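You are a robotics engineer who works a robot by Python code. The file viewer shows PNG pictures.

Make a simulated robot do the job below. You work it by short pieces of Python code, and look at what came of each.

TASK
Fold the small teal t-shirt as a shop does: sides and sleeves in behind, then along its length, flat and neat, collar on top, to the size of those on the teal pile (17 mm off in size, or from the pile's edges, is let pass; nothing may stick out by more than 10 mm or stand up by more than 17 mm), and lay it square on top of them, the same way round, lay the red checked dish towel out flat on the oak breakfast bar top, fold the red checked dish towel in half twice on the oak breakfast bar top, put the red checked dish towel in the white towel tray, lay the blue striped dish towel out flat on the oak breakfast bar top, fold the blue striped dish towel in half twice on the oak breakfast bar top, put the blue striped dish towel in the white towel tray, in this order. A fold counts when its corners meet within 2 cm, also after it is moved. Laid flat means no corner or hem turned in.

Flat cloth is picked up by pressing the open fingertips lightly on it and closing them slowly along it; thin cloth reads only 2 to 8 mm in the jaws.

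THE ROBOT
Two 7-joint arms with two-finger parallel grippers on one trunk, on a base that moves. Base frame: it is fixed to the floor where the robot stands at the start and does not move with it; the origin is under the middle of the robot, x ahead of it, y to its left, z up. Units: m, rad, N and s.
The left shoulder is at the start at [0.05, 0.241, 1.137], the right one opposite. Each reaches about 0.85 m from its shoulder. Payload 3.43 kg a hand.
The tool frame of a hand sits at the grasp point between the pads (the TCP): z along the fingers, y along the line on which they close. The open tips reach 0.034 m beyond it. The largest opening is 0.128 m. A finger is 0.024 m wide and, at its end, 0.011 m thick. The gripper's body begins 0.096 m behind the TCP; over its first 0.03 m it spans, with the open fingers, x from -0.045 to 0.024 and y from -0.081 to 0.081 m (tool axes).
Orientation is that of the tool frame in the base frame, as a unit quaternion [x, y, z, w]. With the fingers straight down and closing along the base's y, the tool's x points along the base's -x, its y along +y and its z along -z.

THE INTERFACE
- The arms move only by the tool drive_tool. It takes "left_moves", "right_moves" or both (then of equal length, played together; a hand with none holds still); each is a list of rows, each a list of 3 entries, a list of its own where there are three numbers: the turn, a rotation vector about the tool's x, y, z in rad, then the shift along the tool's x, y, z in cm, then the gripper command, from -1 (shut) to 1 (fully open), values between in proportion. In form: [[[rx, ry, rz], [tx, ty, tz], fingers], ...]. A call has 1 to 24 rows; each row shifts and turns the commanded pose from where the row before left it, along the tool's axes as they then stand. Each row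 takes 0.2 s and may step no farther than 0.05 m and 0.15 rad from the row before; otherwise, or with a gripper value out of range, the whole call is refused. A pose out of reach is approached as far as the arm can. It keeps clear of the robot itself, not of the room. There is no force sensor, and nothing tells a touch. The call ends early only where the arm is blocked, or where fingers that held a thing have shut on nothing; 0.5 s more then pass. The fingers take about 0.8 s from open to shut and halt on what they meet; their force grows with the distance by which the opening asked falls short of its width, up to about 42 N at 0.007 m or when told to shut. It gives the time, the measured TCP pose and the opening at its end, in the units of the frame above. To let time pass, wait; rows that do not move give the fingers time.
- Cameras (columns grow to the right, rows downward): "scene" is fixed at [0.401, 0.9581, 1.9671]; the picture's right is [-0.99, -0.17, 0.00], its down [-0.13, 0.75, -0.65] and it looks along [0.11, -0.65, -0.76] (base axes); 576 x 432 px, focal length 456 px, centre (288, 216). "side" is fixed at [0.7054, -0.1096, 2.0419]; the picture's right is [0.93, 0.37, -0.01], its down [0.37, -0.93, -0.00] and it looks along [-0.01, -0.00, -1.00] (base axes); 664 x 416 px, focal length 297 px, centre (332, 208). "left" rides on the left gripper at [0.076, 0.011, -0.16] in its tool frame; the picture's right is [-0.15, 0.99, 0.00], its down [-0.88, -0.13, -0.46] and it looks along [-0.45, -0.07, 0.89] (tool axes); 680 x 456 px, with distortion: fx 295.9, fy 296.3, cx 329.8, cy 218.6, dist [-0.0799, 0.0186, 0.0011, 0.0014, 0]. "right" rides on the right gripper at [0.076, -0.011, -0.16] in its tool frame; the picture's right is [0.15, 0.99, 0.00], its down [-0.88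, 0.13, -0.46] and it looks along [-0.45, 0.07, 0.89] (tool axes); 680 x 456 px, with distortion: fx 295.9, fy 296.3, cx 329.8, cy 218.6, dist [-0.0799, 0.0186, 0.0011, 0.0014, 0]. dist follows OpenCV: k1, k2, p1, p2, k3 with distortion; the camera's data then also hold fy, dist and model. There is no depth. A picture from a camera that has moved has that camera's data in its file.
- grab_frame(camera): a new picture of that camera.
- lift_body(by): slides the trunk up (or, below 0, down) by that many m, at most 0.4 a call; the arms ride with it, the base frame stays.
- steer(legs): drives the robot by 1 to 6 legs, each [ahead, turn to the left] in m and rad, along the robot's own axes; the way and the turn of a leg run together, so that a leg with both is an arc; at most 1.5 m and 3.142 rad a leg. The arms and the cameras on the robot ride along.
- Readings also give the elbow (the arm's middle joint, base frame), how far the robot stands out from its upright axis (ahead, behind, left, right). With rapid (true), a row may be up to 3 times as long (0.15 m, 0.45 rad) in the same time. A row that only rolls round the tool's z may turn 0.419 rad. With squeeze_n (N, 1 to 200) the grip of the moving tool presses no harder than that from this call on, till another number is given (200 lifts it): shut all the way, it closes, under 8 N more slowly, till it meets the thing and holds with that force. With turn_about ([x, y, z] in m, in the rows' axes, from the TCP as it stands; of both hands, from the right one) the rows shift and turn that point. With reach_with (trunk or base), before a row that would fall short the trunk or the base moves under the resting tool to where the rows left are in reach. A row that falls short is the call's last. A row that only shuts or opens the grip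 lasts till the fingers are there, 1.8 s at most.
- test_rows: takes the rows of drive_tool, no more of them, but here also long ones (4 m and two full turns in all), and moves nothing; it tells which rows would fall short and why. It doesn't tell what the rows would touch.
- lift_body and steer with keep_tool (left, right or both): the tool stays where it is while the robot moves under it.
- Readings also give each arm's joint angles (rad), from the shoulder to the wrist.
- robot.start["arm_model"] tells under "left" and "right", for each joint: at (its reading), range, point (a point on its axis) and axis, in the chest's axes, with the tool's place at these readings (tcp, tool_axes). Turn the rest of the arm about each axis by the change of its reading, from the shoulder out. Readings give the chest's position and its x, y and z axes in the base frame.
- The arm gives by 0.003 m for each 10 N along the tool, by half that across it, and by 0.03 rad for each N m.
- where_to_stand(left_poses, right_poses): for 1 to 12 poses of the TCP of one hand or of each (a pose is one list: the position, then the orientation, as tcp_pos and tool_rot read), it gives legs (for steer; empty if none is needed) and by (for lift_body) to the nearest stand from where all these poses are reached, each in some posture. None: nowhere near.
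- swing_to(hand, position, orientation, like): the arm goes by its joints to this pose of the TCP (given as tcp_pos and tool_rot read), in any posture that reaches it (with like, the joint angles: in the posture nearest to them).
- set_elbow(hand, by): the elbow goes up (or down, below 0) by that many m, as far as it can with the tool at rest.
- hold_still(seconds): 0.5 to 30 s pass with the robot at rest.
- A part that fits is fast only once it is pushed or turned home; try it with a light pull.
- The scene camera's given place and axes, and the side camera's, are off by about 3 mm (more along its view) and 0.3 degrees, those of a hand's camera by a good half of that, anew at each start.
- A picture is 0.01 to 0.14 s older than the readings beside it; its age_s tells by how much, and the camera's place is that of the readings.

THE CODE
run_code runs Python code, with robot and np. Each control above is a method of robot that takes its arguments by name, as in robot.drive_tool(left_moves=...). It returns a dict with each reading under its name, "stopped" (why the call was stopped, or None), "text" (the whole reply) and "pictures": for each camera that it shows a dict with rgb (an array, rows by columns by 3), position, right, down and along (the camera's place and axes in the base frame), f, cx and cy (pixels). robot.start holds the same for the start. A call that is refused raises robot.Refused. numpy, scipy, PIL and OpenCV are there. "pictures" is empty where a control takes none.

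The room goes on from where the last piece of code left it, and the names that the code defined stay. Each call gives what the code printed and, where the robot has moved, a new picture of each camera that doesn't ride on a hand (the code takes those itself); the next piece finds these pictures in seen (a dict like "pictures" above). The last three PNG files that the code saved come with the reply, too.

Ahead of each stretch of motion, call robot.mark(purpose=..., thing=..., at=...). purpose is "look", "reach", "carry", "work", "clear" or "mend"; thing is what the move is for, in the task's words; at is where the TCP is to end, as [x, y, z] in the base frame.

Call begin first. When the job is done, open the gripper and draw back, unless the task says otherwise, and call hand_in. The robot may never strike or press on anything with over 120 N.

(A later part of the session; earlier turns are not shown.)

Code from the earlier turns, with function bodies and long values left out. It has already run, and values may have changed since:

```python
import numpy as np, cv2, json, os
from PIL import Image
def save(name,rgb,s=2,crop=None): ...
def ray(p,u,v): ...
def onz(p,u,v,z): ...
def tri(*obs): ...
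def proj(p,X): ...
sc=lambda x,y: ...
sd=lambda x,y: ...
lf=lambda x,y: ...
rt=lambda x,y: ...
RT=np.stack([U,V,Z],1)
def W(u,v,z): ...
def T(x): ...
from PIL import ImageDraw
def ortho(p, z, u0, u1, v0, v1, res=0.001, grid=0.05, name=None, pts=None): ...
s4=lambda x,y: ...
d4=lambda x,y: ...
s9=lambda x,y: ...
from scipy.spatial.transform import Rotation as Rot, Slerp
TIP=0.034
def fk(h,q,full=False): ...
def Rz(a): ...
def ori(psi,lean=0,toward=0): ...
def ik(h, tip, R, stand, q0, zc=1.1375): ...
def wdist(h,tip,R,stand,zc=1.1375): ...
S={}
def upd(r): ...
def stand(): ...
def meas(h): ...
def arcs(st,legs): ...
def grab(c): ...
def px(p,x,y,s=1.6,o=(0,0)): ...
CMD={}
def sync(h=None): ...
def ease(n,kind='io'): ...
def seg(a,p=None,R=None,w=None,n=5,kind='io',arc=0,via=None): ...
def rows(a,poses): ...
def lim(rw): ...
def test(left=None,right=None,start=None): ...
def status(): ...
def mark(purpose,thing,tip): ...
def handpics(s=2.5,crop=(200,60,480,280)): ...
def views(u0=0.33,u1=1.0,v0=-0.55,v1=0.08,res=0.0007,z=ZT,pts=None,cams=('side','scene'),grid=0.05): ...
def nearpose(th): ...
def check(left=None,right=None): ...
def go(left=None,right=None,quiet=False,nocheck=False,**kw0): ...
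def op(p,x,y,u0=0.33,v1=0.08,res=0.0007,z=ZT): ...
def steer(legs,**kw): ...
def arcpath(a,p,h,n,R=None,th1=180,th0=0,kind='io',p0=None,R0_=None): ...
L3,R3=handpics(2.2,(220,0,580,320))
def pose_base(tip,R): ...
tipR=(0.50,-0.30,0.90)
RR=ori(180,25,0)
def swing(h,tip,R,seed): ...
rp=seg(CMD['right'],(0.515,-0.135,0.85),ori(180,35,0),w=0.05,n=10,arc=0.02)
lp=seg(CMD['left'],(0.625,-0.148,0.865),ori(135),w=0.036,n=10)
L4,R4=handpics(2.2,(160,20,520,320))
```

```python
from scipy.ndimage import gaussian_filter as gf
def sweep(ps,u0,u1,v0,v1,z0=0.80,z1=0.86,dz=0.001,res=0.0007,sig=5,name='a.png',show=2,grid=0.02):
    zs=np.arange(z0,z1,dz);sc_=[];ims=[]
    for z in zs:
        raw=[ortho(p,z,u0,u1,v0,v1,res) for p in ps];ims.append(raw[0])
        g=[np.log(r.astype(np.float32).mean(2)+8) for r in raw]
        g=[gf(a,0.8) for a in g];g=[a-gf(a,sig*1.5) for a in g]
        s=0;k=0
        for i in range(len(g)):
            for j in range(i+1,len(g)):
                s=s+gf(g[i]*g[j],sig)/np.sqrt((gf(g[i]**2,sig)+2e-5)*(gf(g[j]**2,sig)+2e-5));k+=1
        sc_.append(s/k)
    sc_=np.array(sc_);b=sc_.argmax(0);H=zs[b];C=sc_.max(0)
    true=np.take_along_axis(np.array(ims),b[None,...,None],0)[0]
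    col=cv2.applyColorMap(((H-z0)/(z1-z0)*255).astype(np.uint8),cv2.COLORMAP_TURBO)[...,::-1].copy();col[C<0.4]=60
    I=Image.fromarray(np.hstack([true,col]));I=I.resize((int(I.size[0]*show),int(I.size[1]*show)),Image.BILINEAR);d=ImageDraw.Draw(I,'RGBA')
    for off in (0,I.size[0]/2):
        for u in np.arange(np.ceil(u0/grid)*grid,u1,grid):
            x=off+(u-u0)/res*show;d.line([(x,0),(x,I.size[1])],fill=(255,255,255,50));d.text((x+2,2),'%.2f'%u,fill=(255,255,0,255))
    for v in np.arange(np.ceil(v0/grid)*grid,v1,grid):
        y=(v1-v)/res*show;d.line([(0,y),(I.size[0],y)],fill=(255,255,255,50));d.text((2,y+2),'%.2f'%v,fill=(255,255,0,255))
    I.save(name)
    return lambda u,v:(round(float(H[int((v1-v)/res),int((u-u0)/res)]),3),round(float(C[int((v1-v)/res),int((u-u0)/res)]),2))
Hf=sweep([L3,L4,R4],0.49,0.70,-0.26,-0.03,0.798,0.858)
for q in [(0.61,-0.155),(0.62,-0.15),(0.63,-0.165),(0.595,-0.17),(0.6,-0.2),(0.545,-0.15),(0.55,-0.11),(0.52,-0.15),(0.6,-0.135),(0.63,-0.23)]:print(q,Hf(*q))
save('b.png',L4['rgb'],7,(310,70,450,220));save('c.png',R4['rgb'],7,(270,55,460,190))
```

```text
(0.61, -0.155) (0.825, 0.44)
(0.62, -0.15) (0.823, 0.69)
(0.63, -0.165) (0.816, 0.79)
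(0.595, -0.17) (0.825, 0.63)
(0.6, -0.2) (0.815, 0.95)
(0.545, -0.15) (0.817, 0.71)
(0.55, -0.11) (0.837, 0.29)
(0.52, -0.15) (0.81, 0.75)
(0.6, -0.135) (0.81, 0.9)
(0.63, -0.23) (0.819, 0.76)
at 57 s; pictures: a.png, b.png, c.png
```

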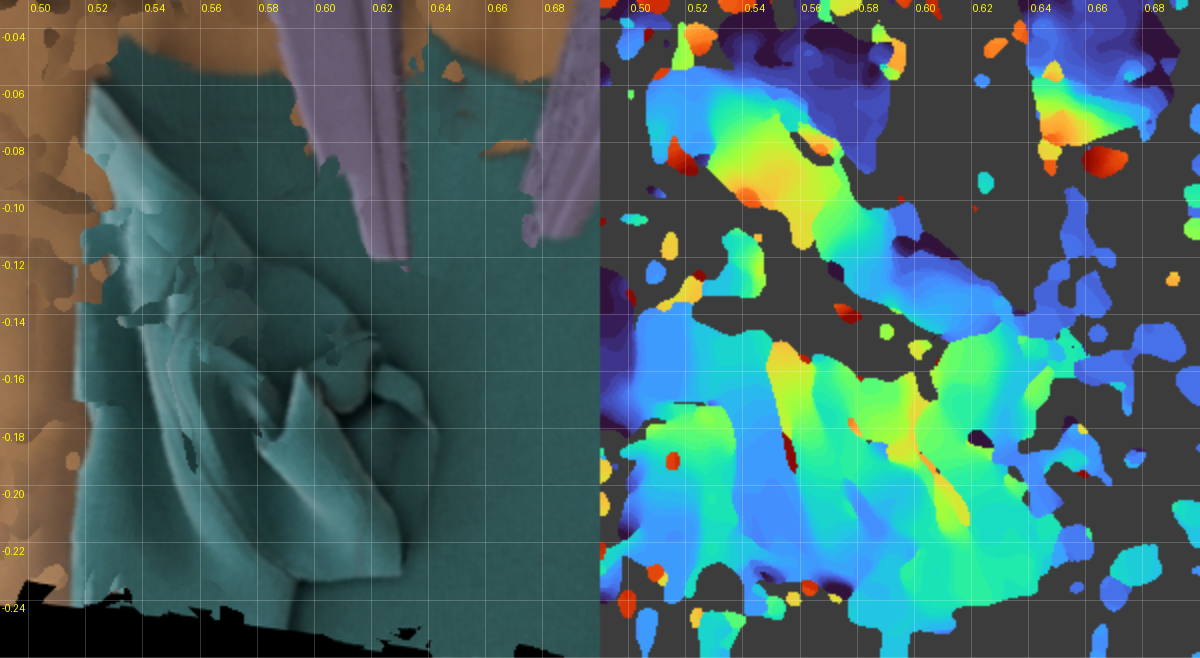

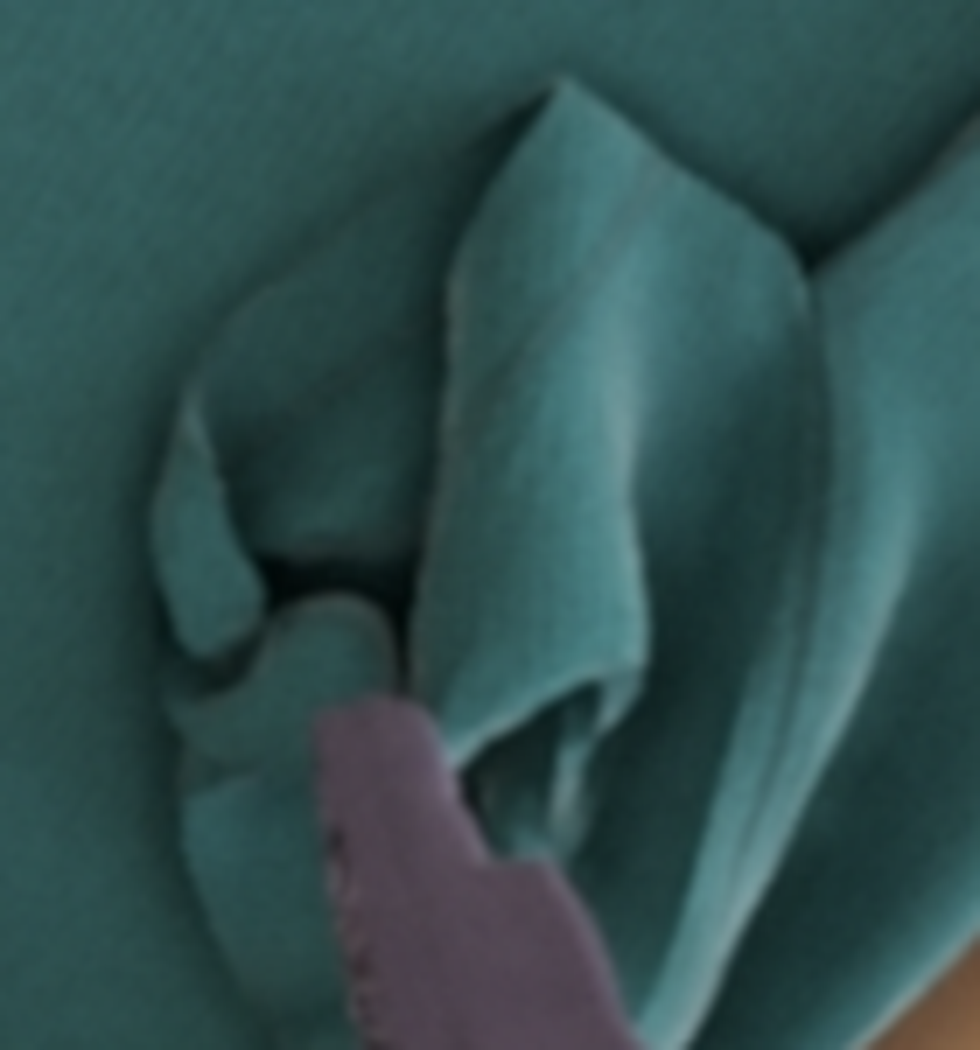

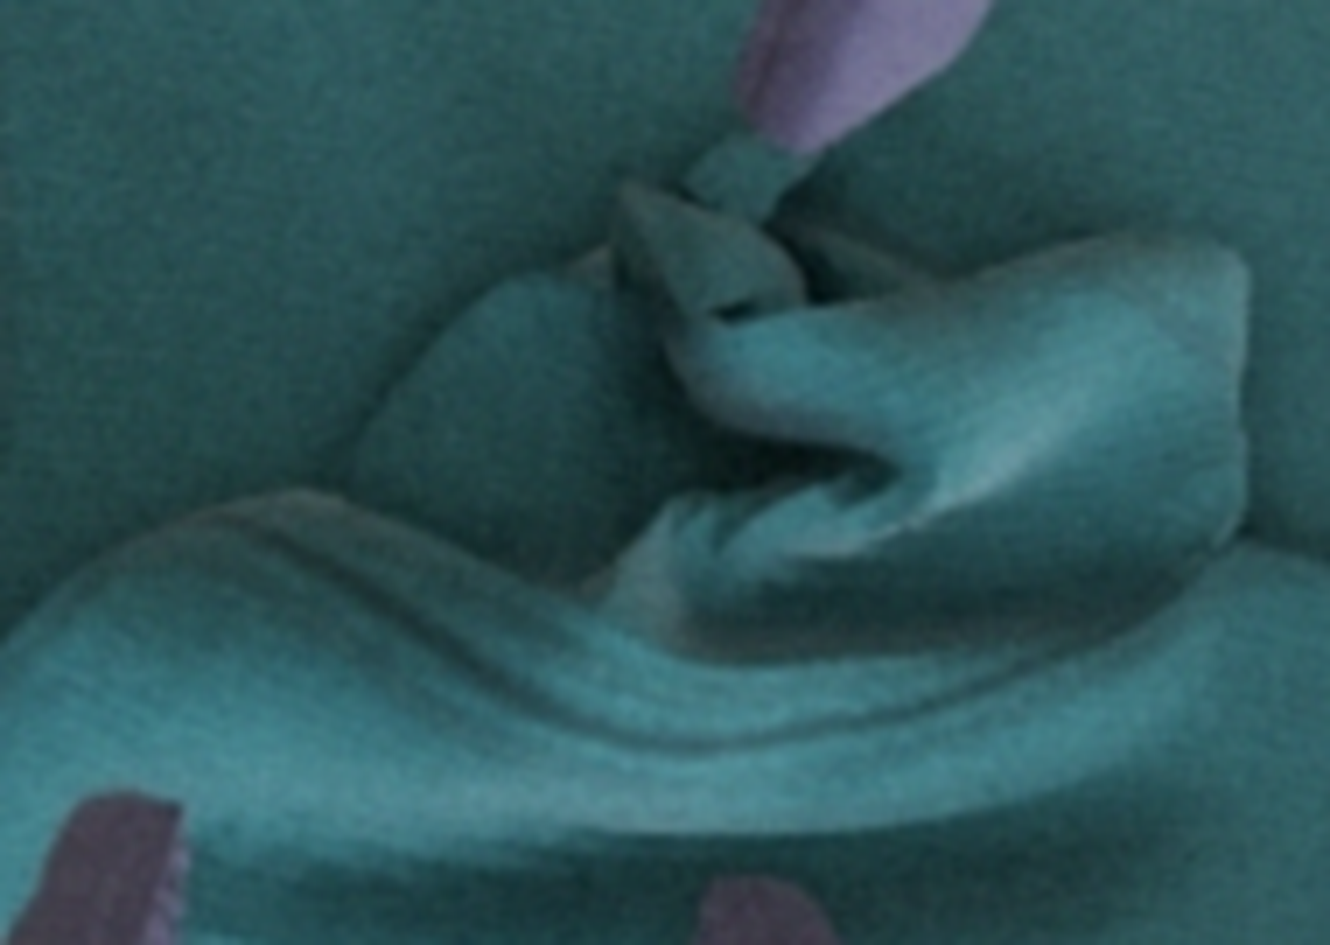

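```python
rp=seg(CMD['right'],(0.528,-0.135,0.8095),n=6,kind='o')
lp=seg(CMD['left'],(0.618,-0.154,0.808),n=6,kind='o')
go(lp,rp)
La=grab('left')
l2=seg(CMD['left'],w=0,n=6,kind='l');l2+=[l2[-1]]
go(l2)
L4=grab('left');R4=grab('right')
save('h.png',np.hstack([La['rgb'][40:280,220:460],L4['rgb'][40:280,220:460],R4['rgb'][40:280,220:460]]),2.2)
```

```text
left tip [ 0.6174 -0.1542  0.8082] err mm [-0.6 -0.2  0.2] rot err [-0.003  0.002 -0.   ] w 0.0365 q [1.756, 0.108, -2.086, 1.239, -1.21, 1.18, 0.225] elb [0.45 0.07 1.19]
right tip [ 0.5277 -0.1361  0.8091] err mm [-0.3 -1.1 -0.4] rot err [-0.007 -0.002 -0.001] w 0.05 q [1.782, -0.103, -2.093, 1.916, -2.124, 1.304, 2.199] elb [ 0.45 -0.38  1.19]
stand [ 0.0948 -0.1851  0.0001] chest z 1.1389 t 58.4
left tip [ 0.6175 -0.154   0.8079] err mm [-0.5  0.  -0.1] rot err [-0.004 -0.002 -0.002] w 0.0029 q [1.756, 0.113, -2.086, 1.246, -1.213, 1.173, 0.229] elb [0.45 0.07 1.19]
right tip [ 0.5275 -0.1361  0.8091] err mm [-0.5 -1.1 -0.4] rot err [-0.007 -0.    -0.001] w 0.05 q [1.782, -0.103, -2.091, 1.918, -2.124, 1.304, 2.197] elb [ 0.45 -0.38  1.19]
stand [ 0.0948 -0.1851  0.0001] chest z 1.1388 t 62.2
at 62 s; pictures: scene, side, h.png
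```

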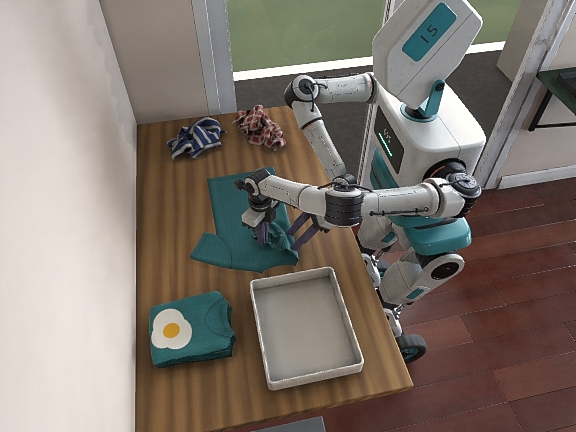

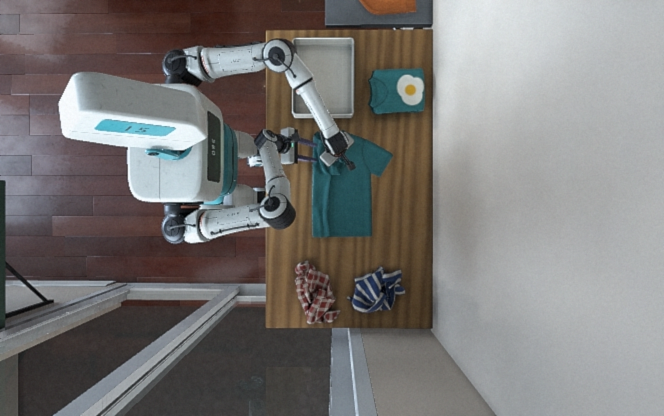

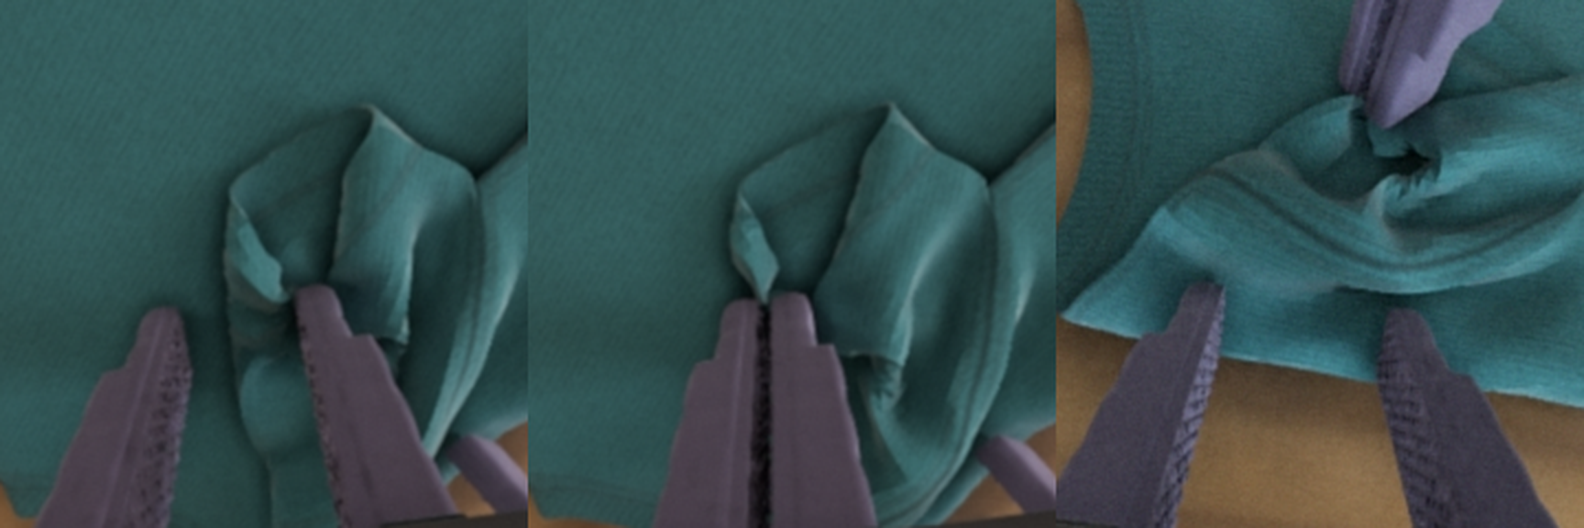

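```python
go(right=seg(CMD['right'],(0.527,-0.135,0.805),n=2))
lp=seg(CMD['left'],(0.675,-0.152,0.818),n=8,arc=0.006)
go(lp)
L4,R4=handpics(2.2,(160,0,520,300))
```

```text
left tip [ 0.6173 -0.1539  0.8081] err mm [-0.7  0.1  0.1] rot err [-0.005 -0.004 -0.   ] w 0.0029 q [1.756, 0.113, -2.086, 1.246, -1.215, 1.173, 0.229] elb [0.45 0.07 1.19]
right tip [ 0.5278 -0.1359  0.8086] err mm [ 0.8 -0.9  3.6] rot err [-0.008 -0.007  0.001] w 0.05 q [1.778, -0.108, -2.094, 1.915, -2.129, 1.309, 2.201] elb [ 0.45 -0.37  1.19]
stand [ 0.0947 -0.1851  0.0001] chest z 1.139 t 62.8
left tip [ 0.6752 -0.1519  0.8175] err mm [ 0.2  0.1 -0.5] rot err [-0.004 -0.002 -0.002] w 0.0029 q [1.677, 0.005, -2.042, 0.867, -1.169, 1.288, -0.005] elb [0.46 0.04 1.16]
right tip [ 0.5285 -0.1357  0.8085] err mm [ 1.5 -0.7  3.5] rot err [-0.005 -0.011  0.   ] w 0.0498 q [1.777, -0.108, -2.096, 1.915, -2.136, 1.309, 2.208] elb [ 0.45 -0.37  1.19]
stand [ 0.0947 -0.1851  0.0001] chest z 1.1388 t 65.5
at 67 s; pictures: scene, side, h.png
```

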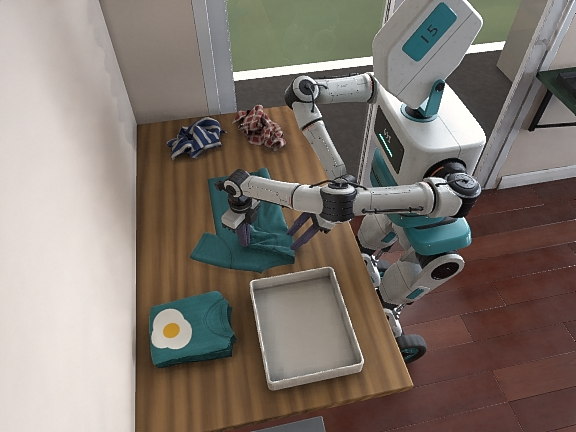

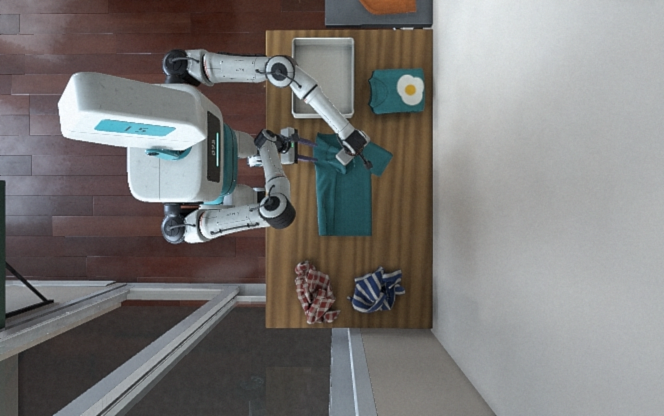

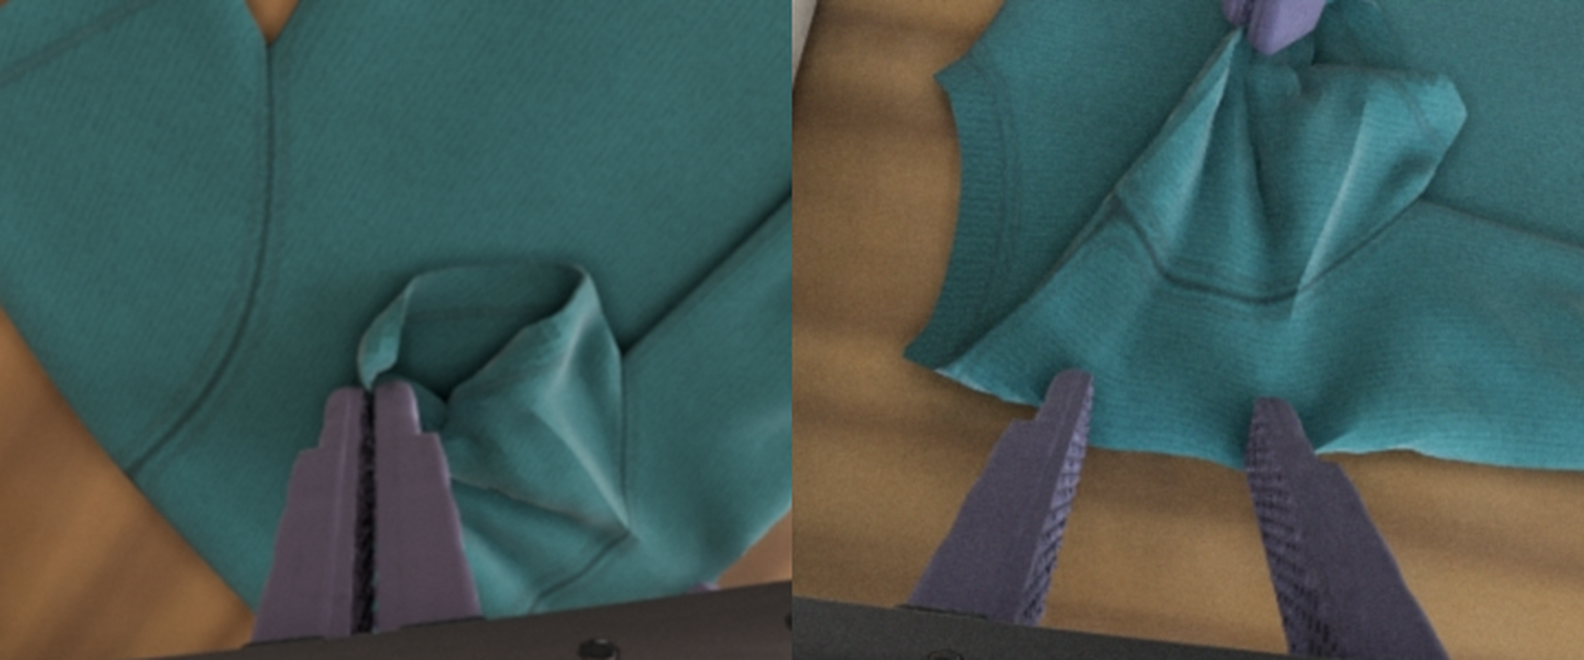

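```python
Vw=views(0.38,0.88,-0.55,0.0,0.0006)
ortho(R4,0.808,0.46,0.74,-0.38,-0.02,0.0004,0.02,name='c.png');
```

```text
at 70 s; pictures: a.png, b.png, c.png
```

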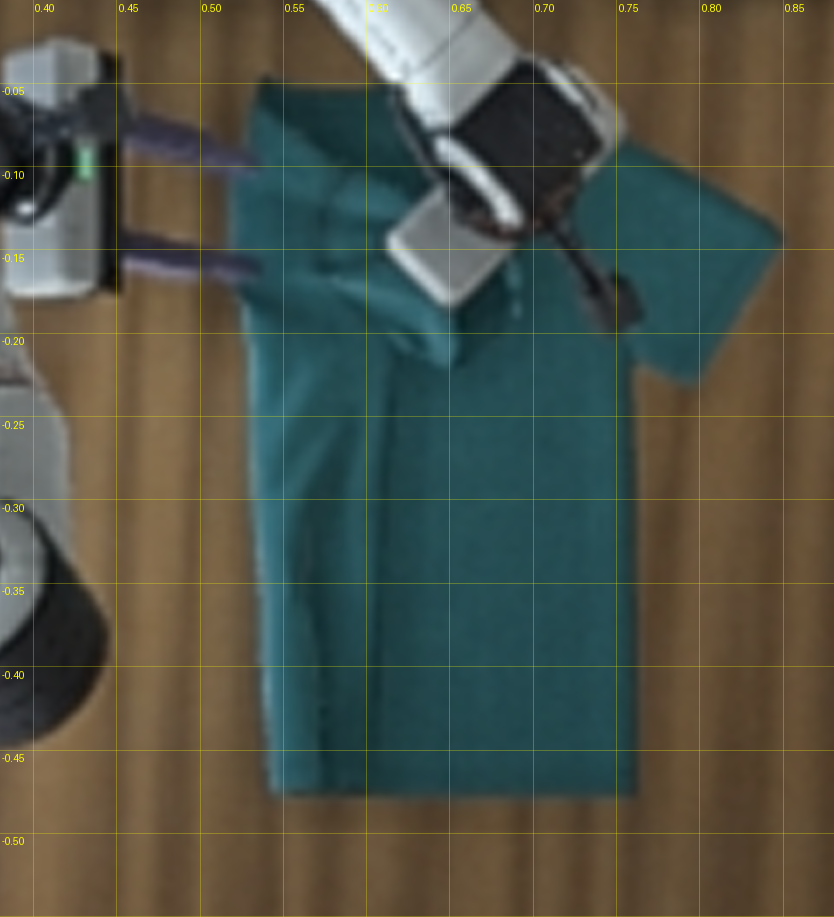

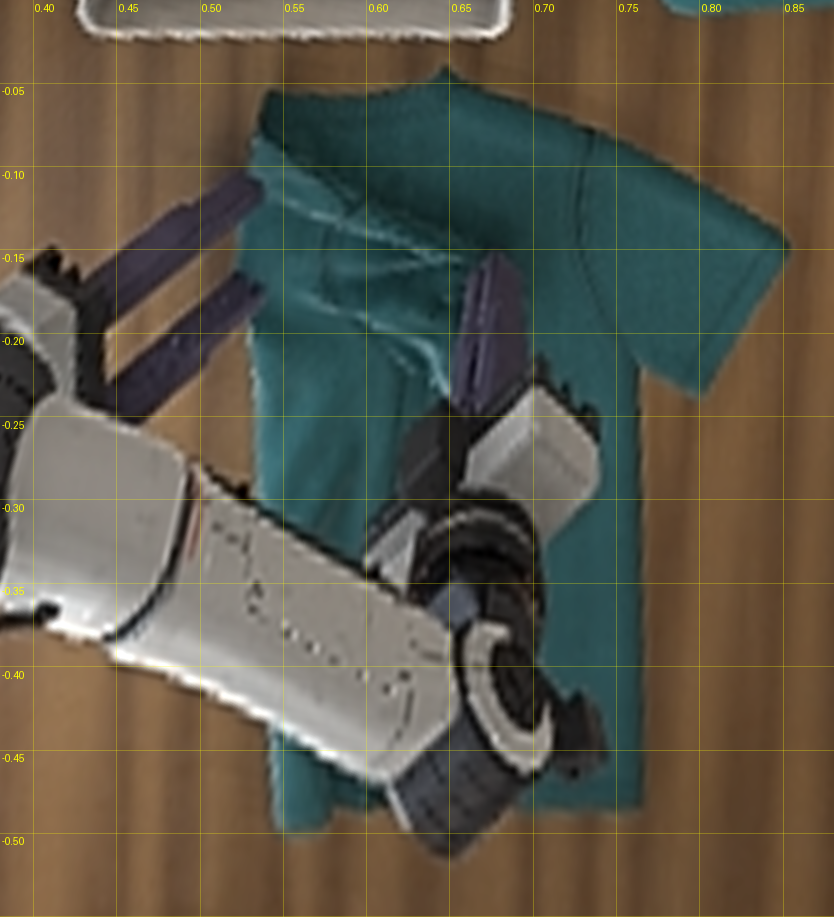

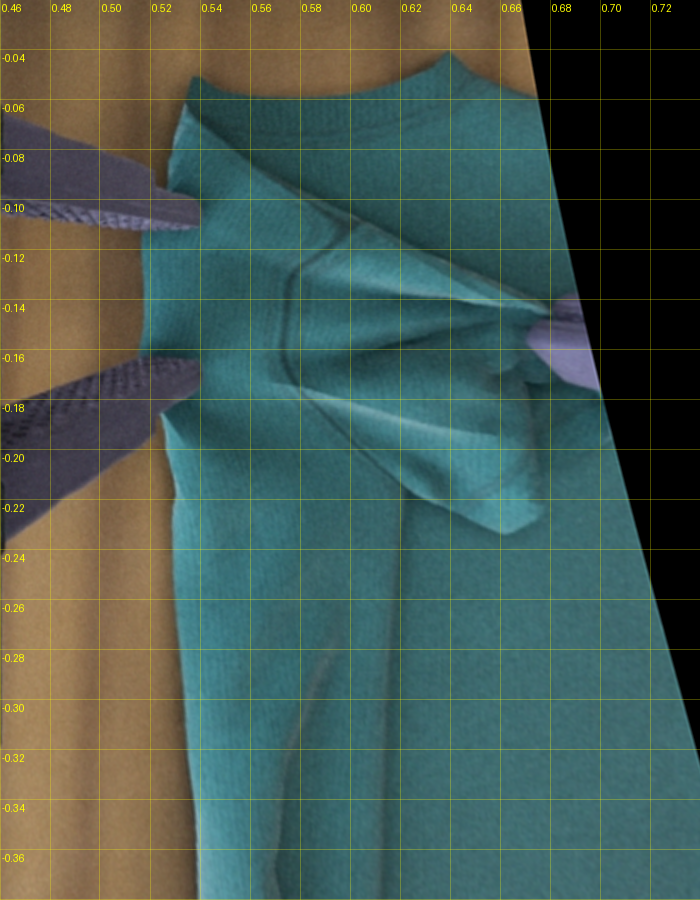

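```python
l1=seg(CMD['left'],(0.668,-0.156,0.811),n=3)
l2=seg(l1[-1],(0.672,-0.152,0.812),w=0.022,n=3,kind='l');l2+=[l2[-1]]
l3=seg(l2[-1],(0.668,-0.145,0.86),n=4)
go(l1+l2+l3)
Vw=views(0.38,0.88,-0.55,0.0,0.0006)
L4,R4=handpics(2.0,(160,0,560,300))
```

```text
left tip [ 0.6686 -0.1453  0.8596] err mm [ 0.6 -0.3 -0.4] rot err [-0.001 -0.002 -0.   ] w 0.0219 q [1.763, 0.054, -2.014, 0.958, -1.155, 1.34, 0.028] elb [0.45 0.06 1.19]
right tip [ 0.5285 -0.1358  0.8084] err mm [ 1.5 -0.8  3.4] rot err [-0.006 -0.011 -0.002] w 0.0498 q [1.777, -0.108, -2.096, 1.915, -2.136, 1.309, 2.206] elb [ 0.45 -0.37  1.19]
stand [ 0.0948 -0.1851  0.0001] chest z 1.1388 t 72.4
at 72 s; pictures: scene, side, a.png, b.png, h.png
```

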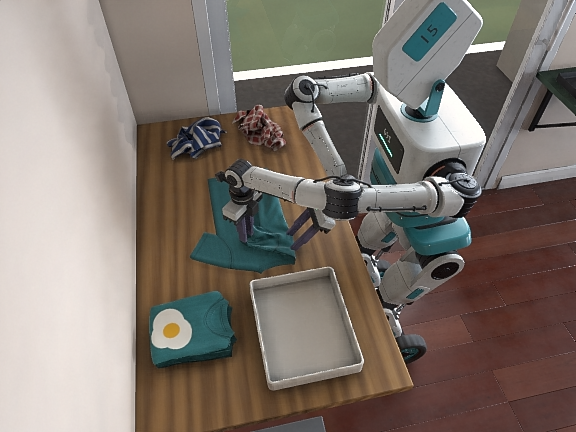

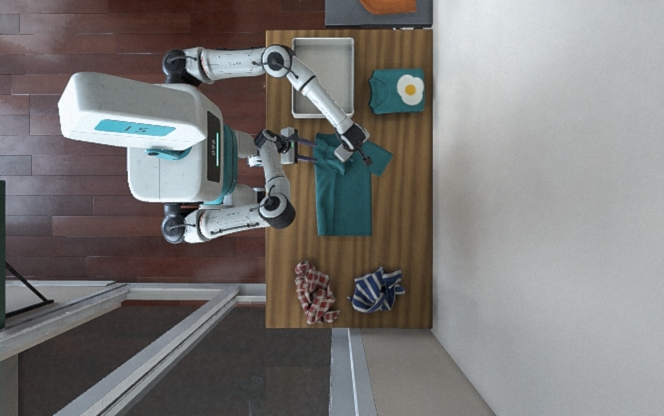

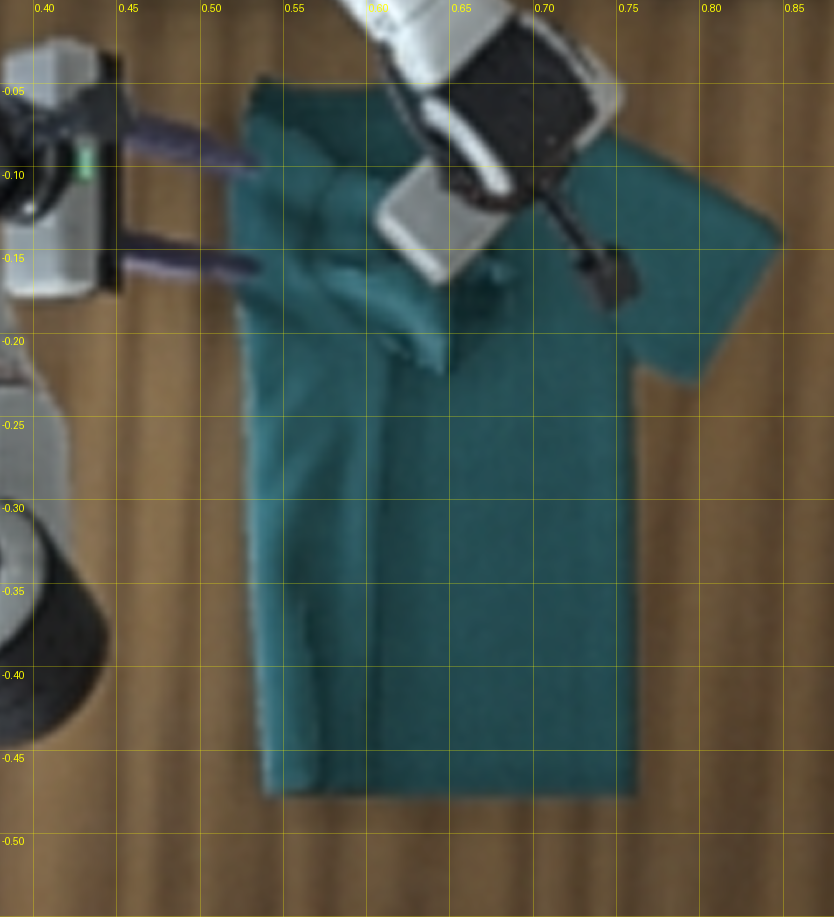

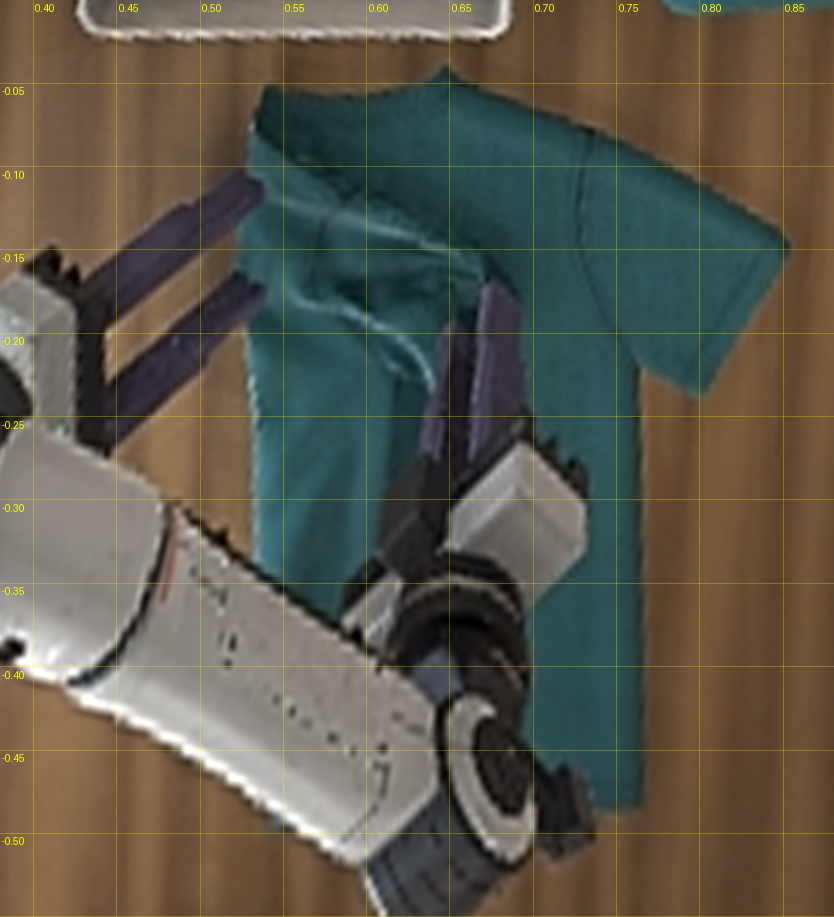

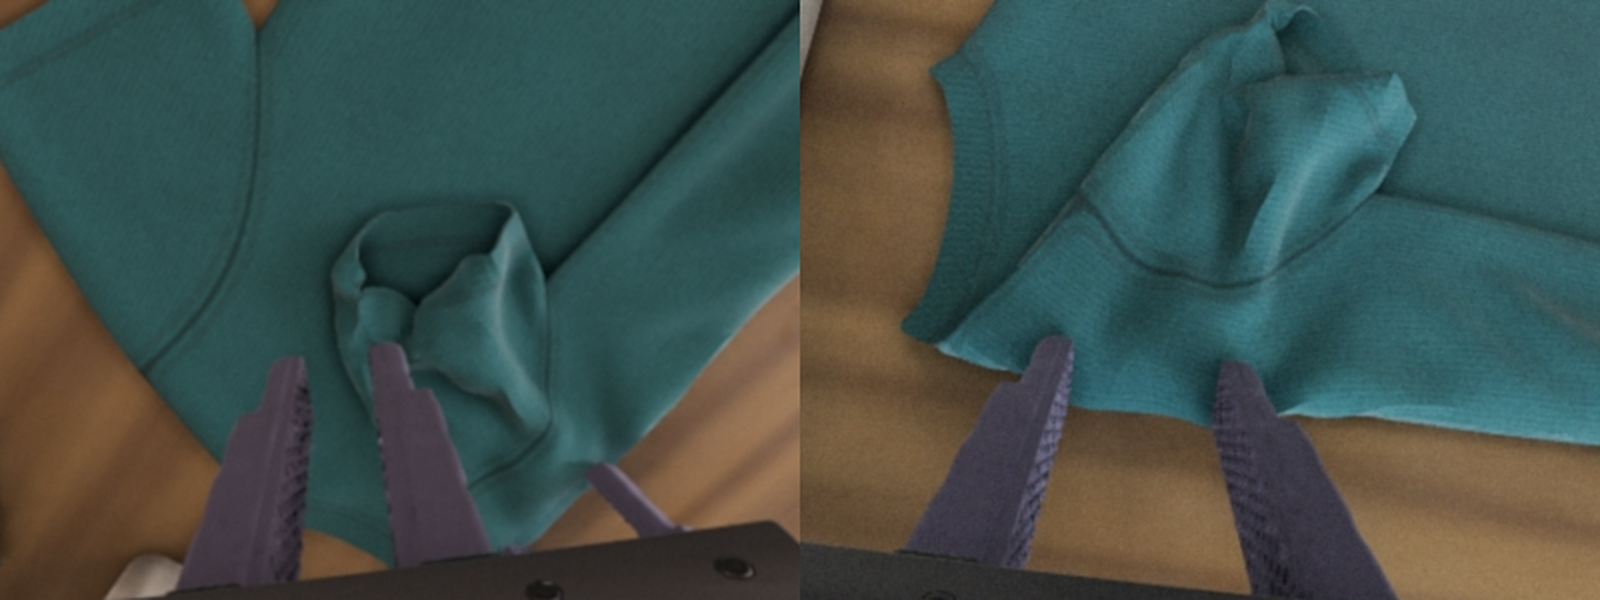

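```python
mark('work','small teal t-shirt',(0.515,-0.385,0.811))
r1=seg(CMD['right'],(0.522,-0.14,0.85),n=3,kind='i')
r2=seg(r1[-1],(0.590,-0.385,0.835),ori(180,35,0),w=0.115,n=9,arc=0.02)
go(right=r1+r2)
R4=grab('right');ortho(R4,0.81,0.46,0.74,-0.54,-0.22,0.0004,0.02,name='c.png');
Vw=views(0.38,0.88,-0.55,0.0,0.0006)
```

```text
left tip [ 0.669  -0.1451  0.8586] err mm [ 1.  -0.1 -1.4] rot err [-0.002  0.001 -0.   ] w 0.0219 q [1.761, 0.054, -2.014, 0.956, -1.155, 1.342, 0.028] elb [0.45 0.06 1.19]
right tip [ 0.5903 -0.386   0.8342] err mm [ 0.3 -1.  -0.8] rot err [ 0.001  0.003 -0.003] w 0.1149 q [1.829, 0.852, -2.18, 2.234, -2.37, 1.101, 1.66] elb [ 0.36 -0.65  1.18]
stand [ 0.0947 -0.1851  0.0001] chest z 1.1385 t 75.2
at 75 s; pictures: scene, side, c.png, a.png, b.png
```

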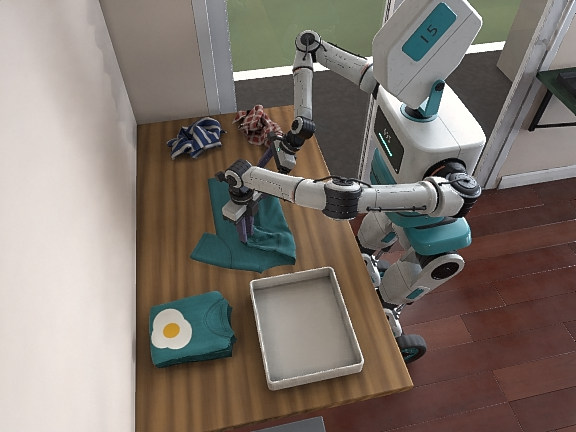

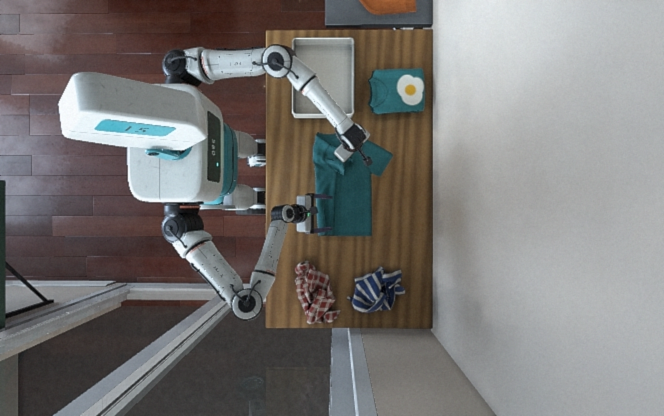

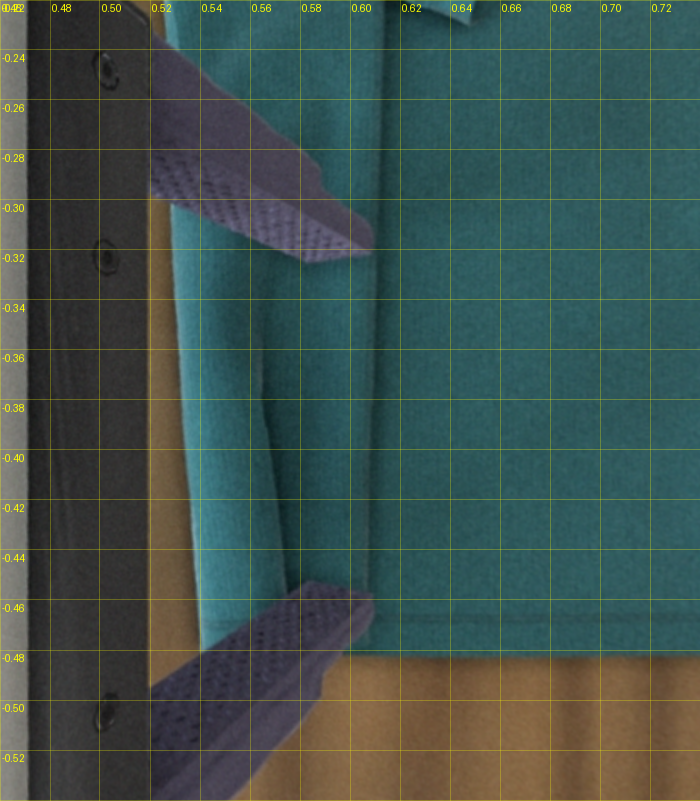

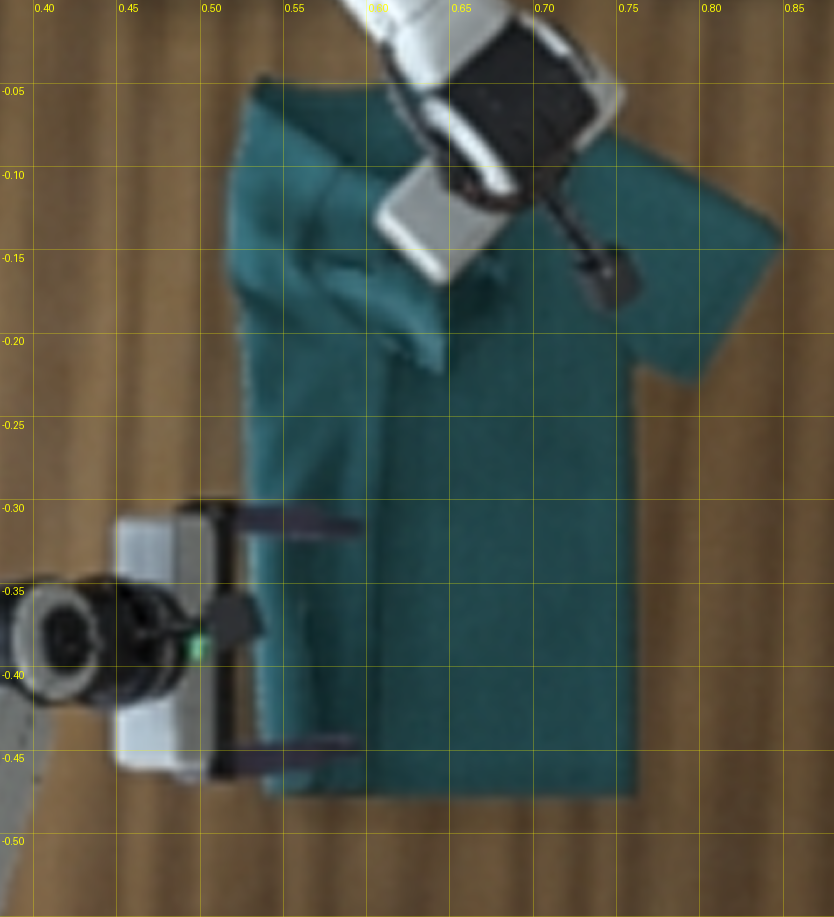

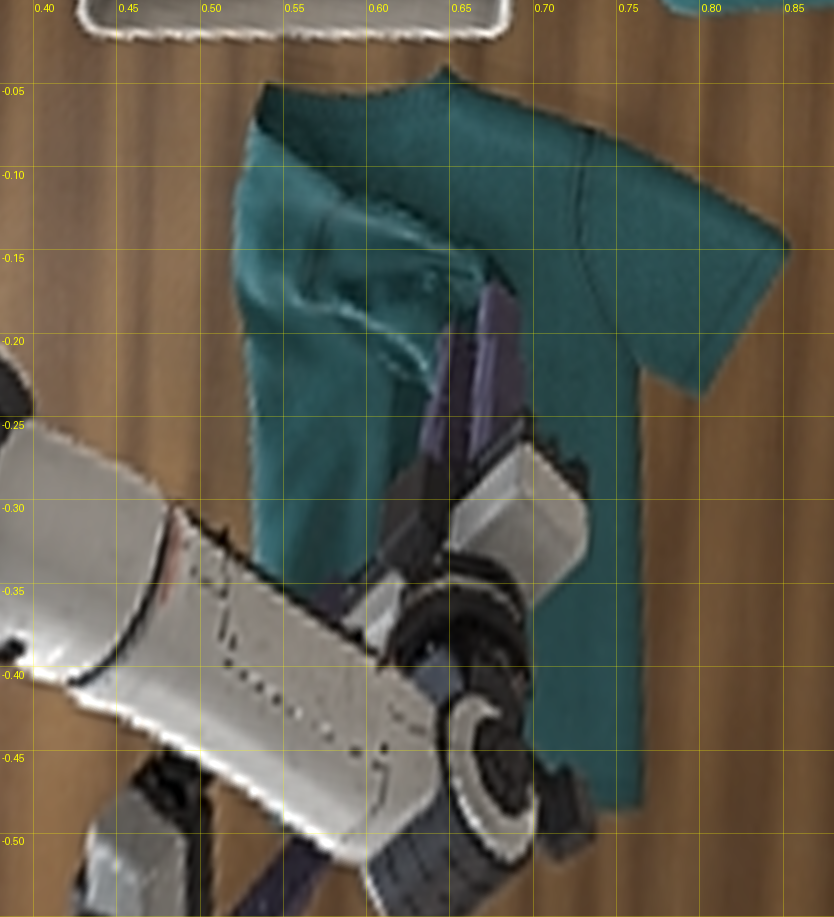

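```python
r1=seg(CMD['right'],(0.592,-0.385,0.814),n=3,kind='i')
r2=seg(r1[-1],(0.535,-0.385,0.8115),n=7,kind='o')
go(right=r1+r2)
R4=grab('right');ortho(R4,0.81,0.46,0.74,-0.54,-0.22,0.0004,0.02,name='c.png');
Vw=views(0.38,0.88,-0.55,0.0,0.0006,cams=('side',))
```

```text
left tip [ 0.6689 -0.1451  0.859 ] err mm [ 0.9 -0.1 -1. ] rot err [-0.002  0.001 -0.   ] w 0.0219 q [1.763, 0.054, -2.014, 0.956, -1.155, 1.342, 0.028] elb [0.45 0.06 1.19]
right tip [ 0.5352 -0.3858  0.8119] err mm [ 0.2 -0.8  0.4] rot err [ 0.001  0.001 -0.005] w 0.1149 q [1.688, 0.915, -2.157, 2.395, -2.55, 1.234, 1.763] elb [ 0.35 -0.66  1.15]
stand [ 0.0948 -0.1851  0.0001] chest z 1.1385 t 77.5
at 78 s; pictures: scene, side, c.png, a.png
```

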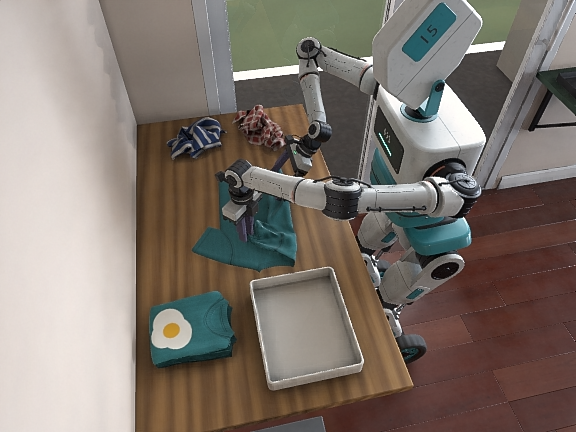

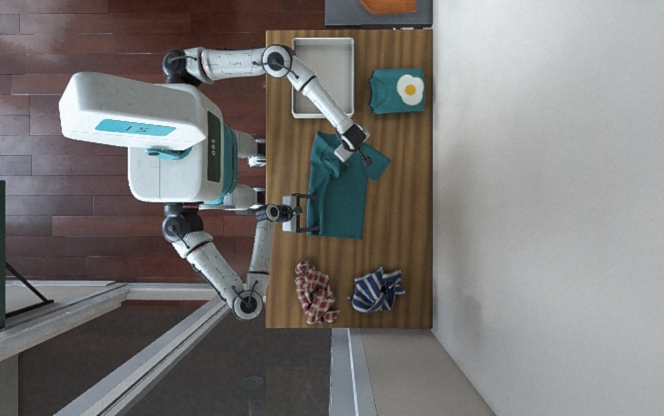

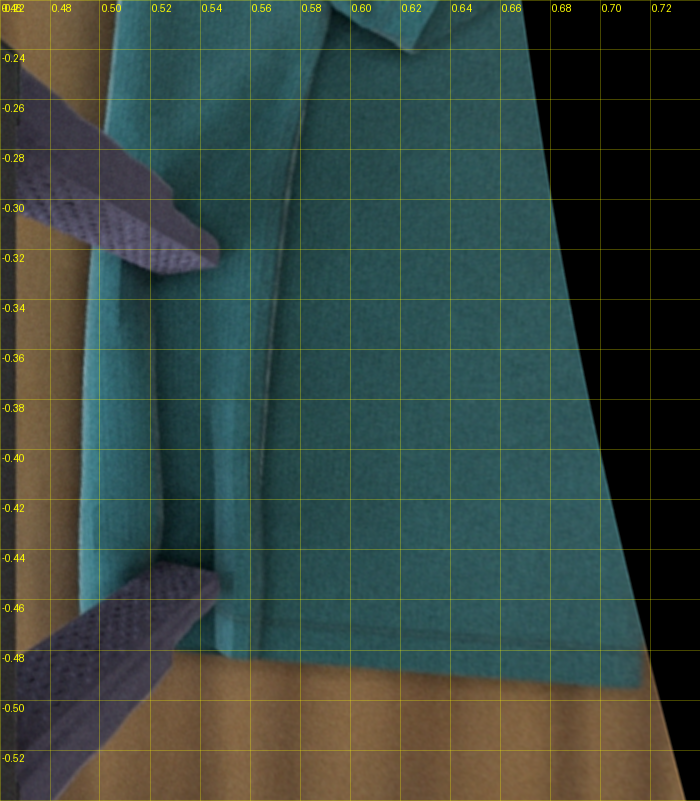

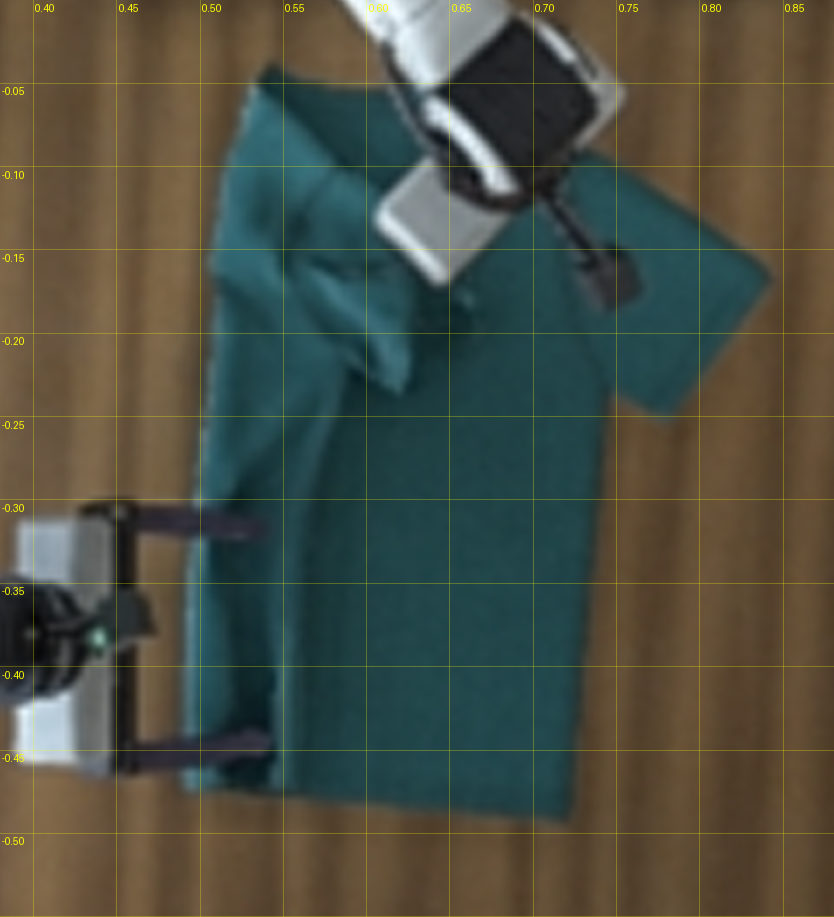

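```python
l1=seg(CMD['left'],(0.66,-0.335,0.83),ori(175,20,-5),w=0.11,n=9,arc=0.02)
l2=seg(l1[-1],(0.66,-0.335,0.8030),n=3,kind='o')
go(l1+l2)
r2=seg(CMD['right'],(0.505,-0.383,0.8105),ori(180,32,0),n=5)
go(right=r2)
R4=grab('right');ortho(R4,0.81,0.44,0.72,-0.54,-0.22,0.0004,0.02,name='c.png');
Vw=views(0.38,0.88,-0.55,0.0,0.0006,cams=('side',))
```

```text
Traceback (most recent call last):
  File "code37", line 4, in <module>
    go(l1+l2)
    ~~^^^^^^^
  File "code16", line 14, in go
    if 'every row is in reach' not in t: raise RuntimeError('not run: '+t)
                                         ^^^^^^^^^^^^^^^^^^^^^^^^^^^^^^^^^
RuntimeError: not run: left hand would fall short: row 9, 10, 11, 12 (row 9: the arm would meet the robot's body; short by 0.005 m and 0.017 rad; no clear posture reaches the last pose from here; it does with the base 0.1 m ahead and 0.0 to the left and the trunk moved by -0.15; it does with the tool turned by [0.07, -0.244, 0.0] rad about the base axes; with reach_with the robot looks for a place from which the rows are in reach)
at 78 s; pictures: scene, side
```

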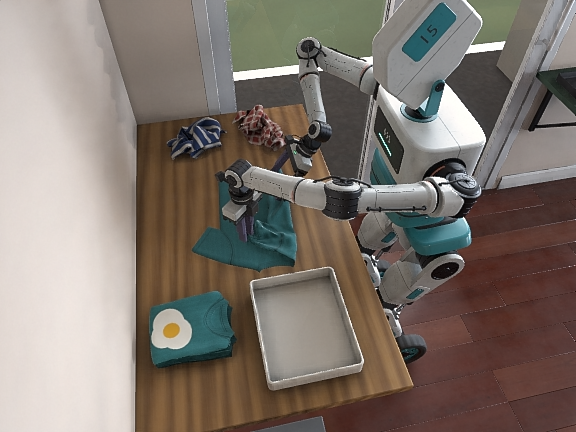

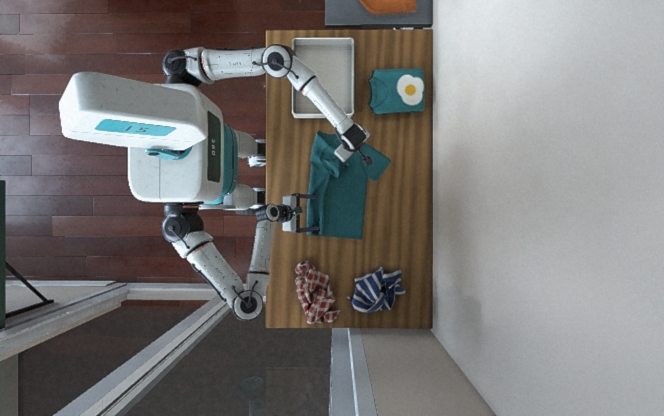

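```python
for tip,R in [((0.645,-0.37,0.805),ori(85,35,-95)),((0.645,-0.35,0.805),ori(85,35,-95)),((0.645,-0.35,0.805),ori(115,35,-65)),((0.645,-0.38,0.805),ori(115,40,-65))]:
    l1=seg(CMD['left'],np.array(tip)+[0,0,0.025],R,w=0.09,n=9,arc=0.02)
    l2=seg(l1[-1],tip,n=3,kind='o')
    print(tip,check(l1+l2))
```

```text
(0.645, -0.37, 0.805) every row is in reach
(0.645, -0.35, 0.805) every row is in reach
(0.645, -0.35, 0.805) every row is in reach
(0.645, -0.38, 0.805) every row is in reach
at 78 s; pictures: scene, side
```

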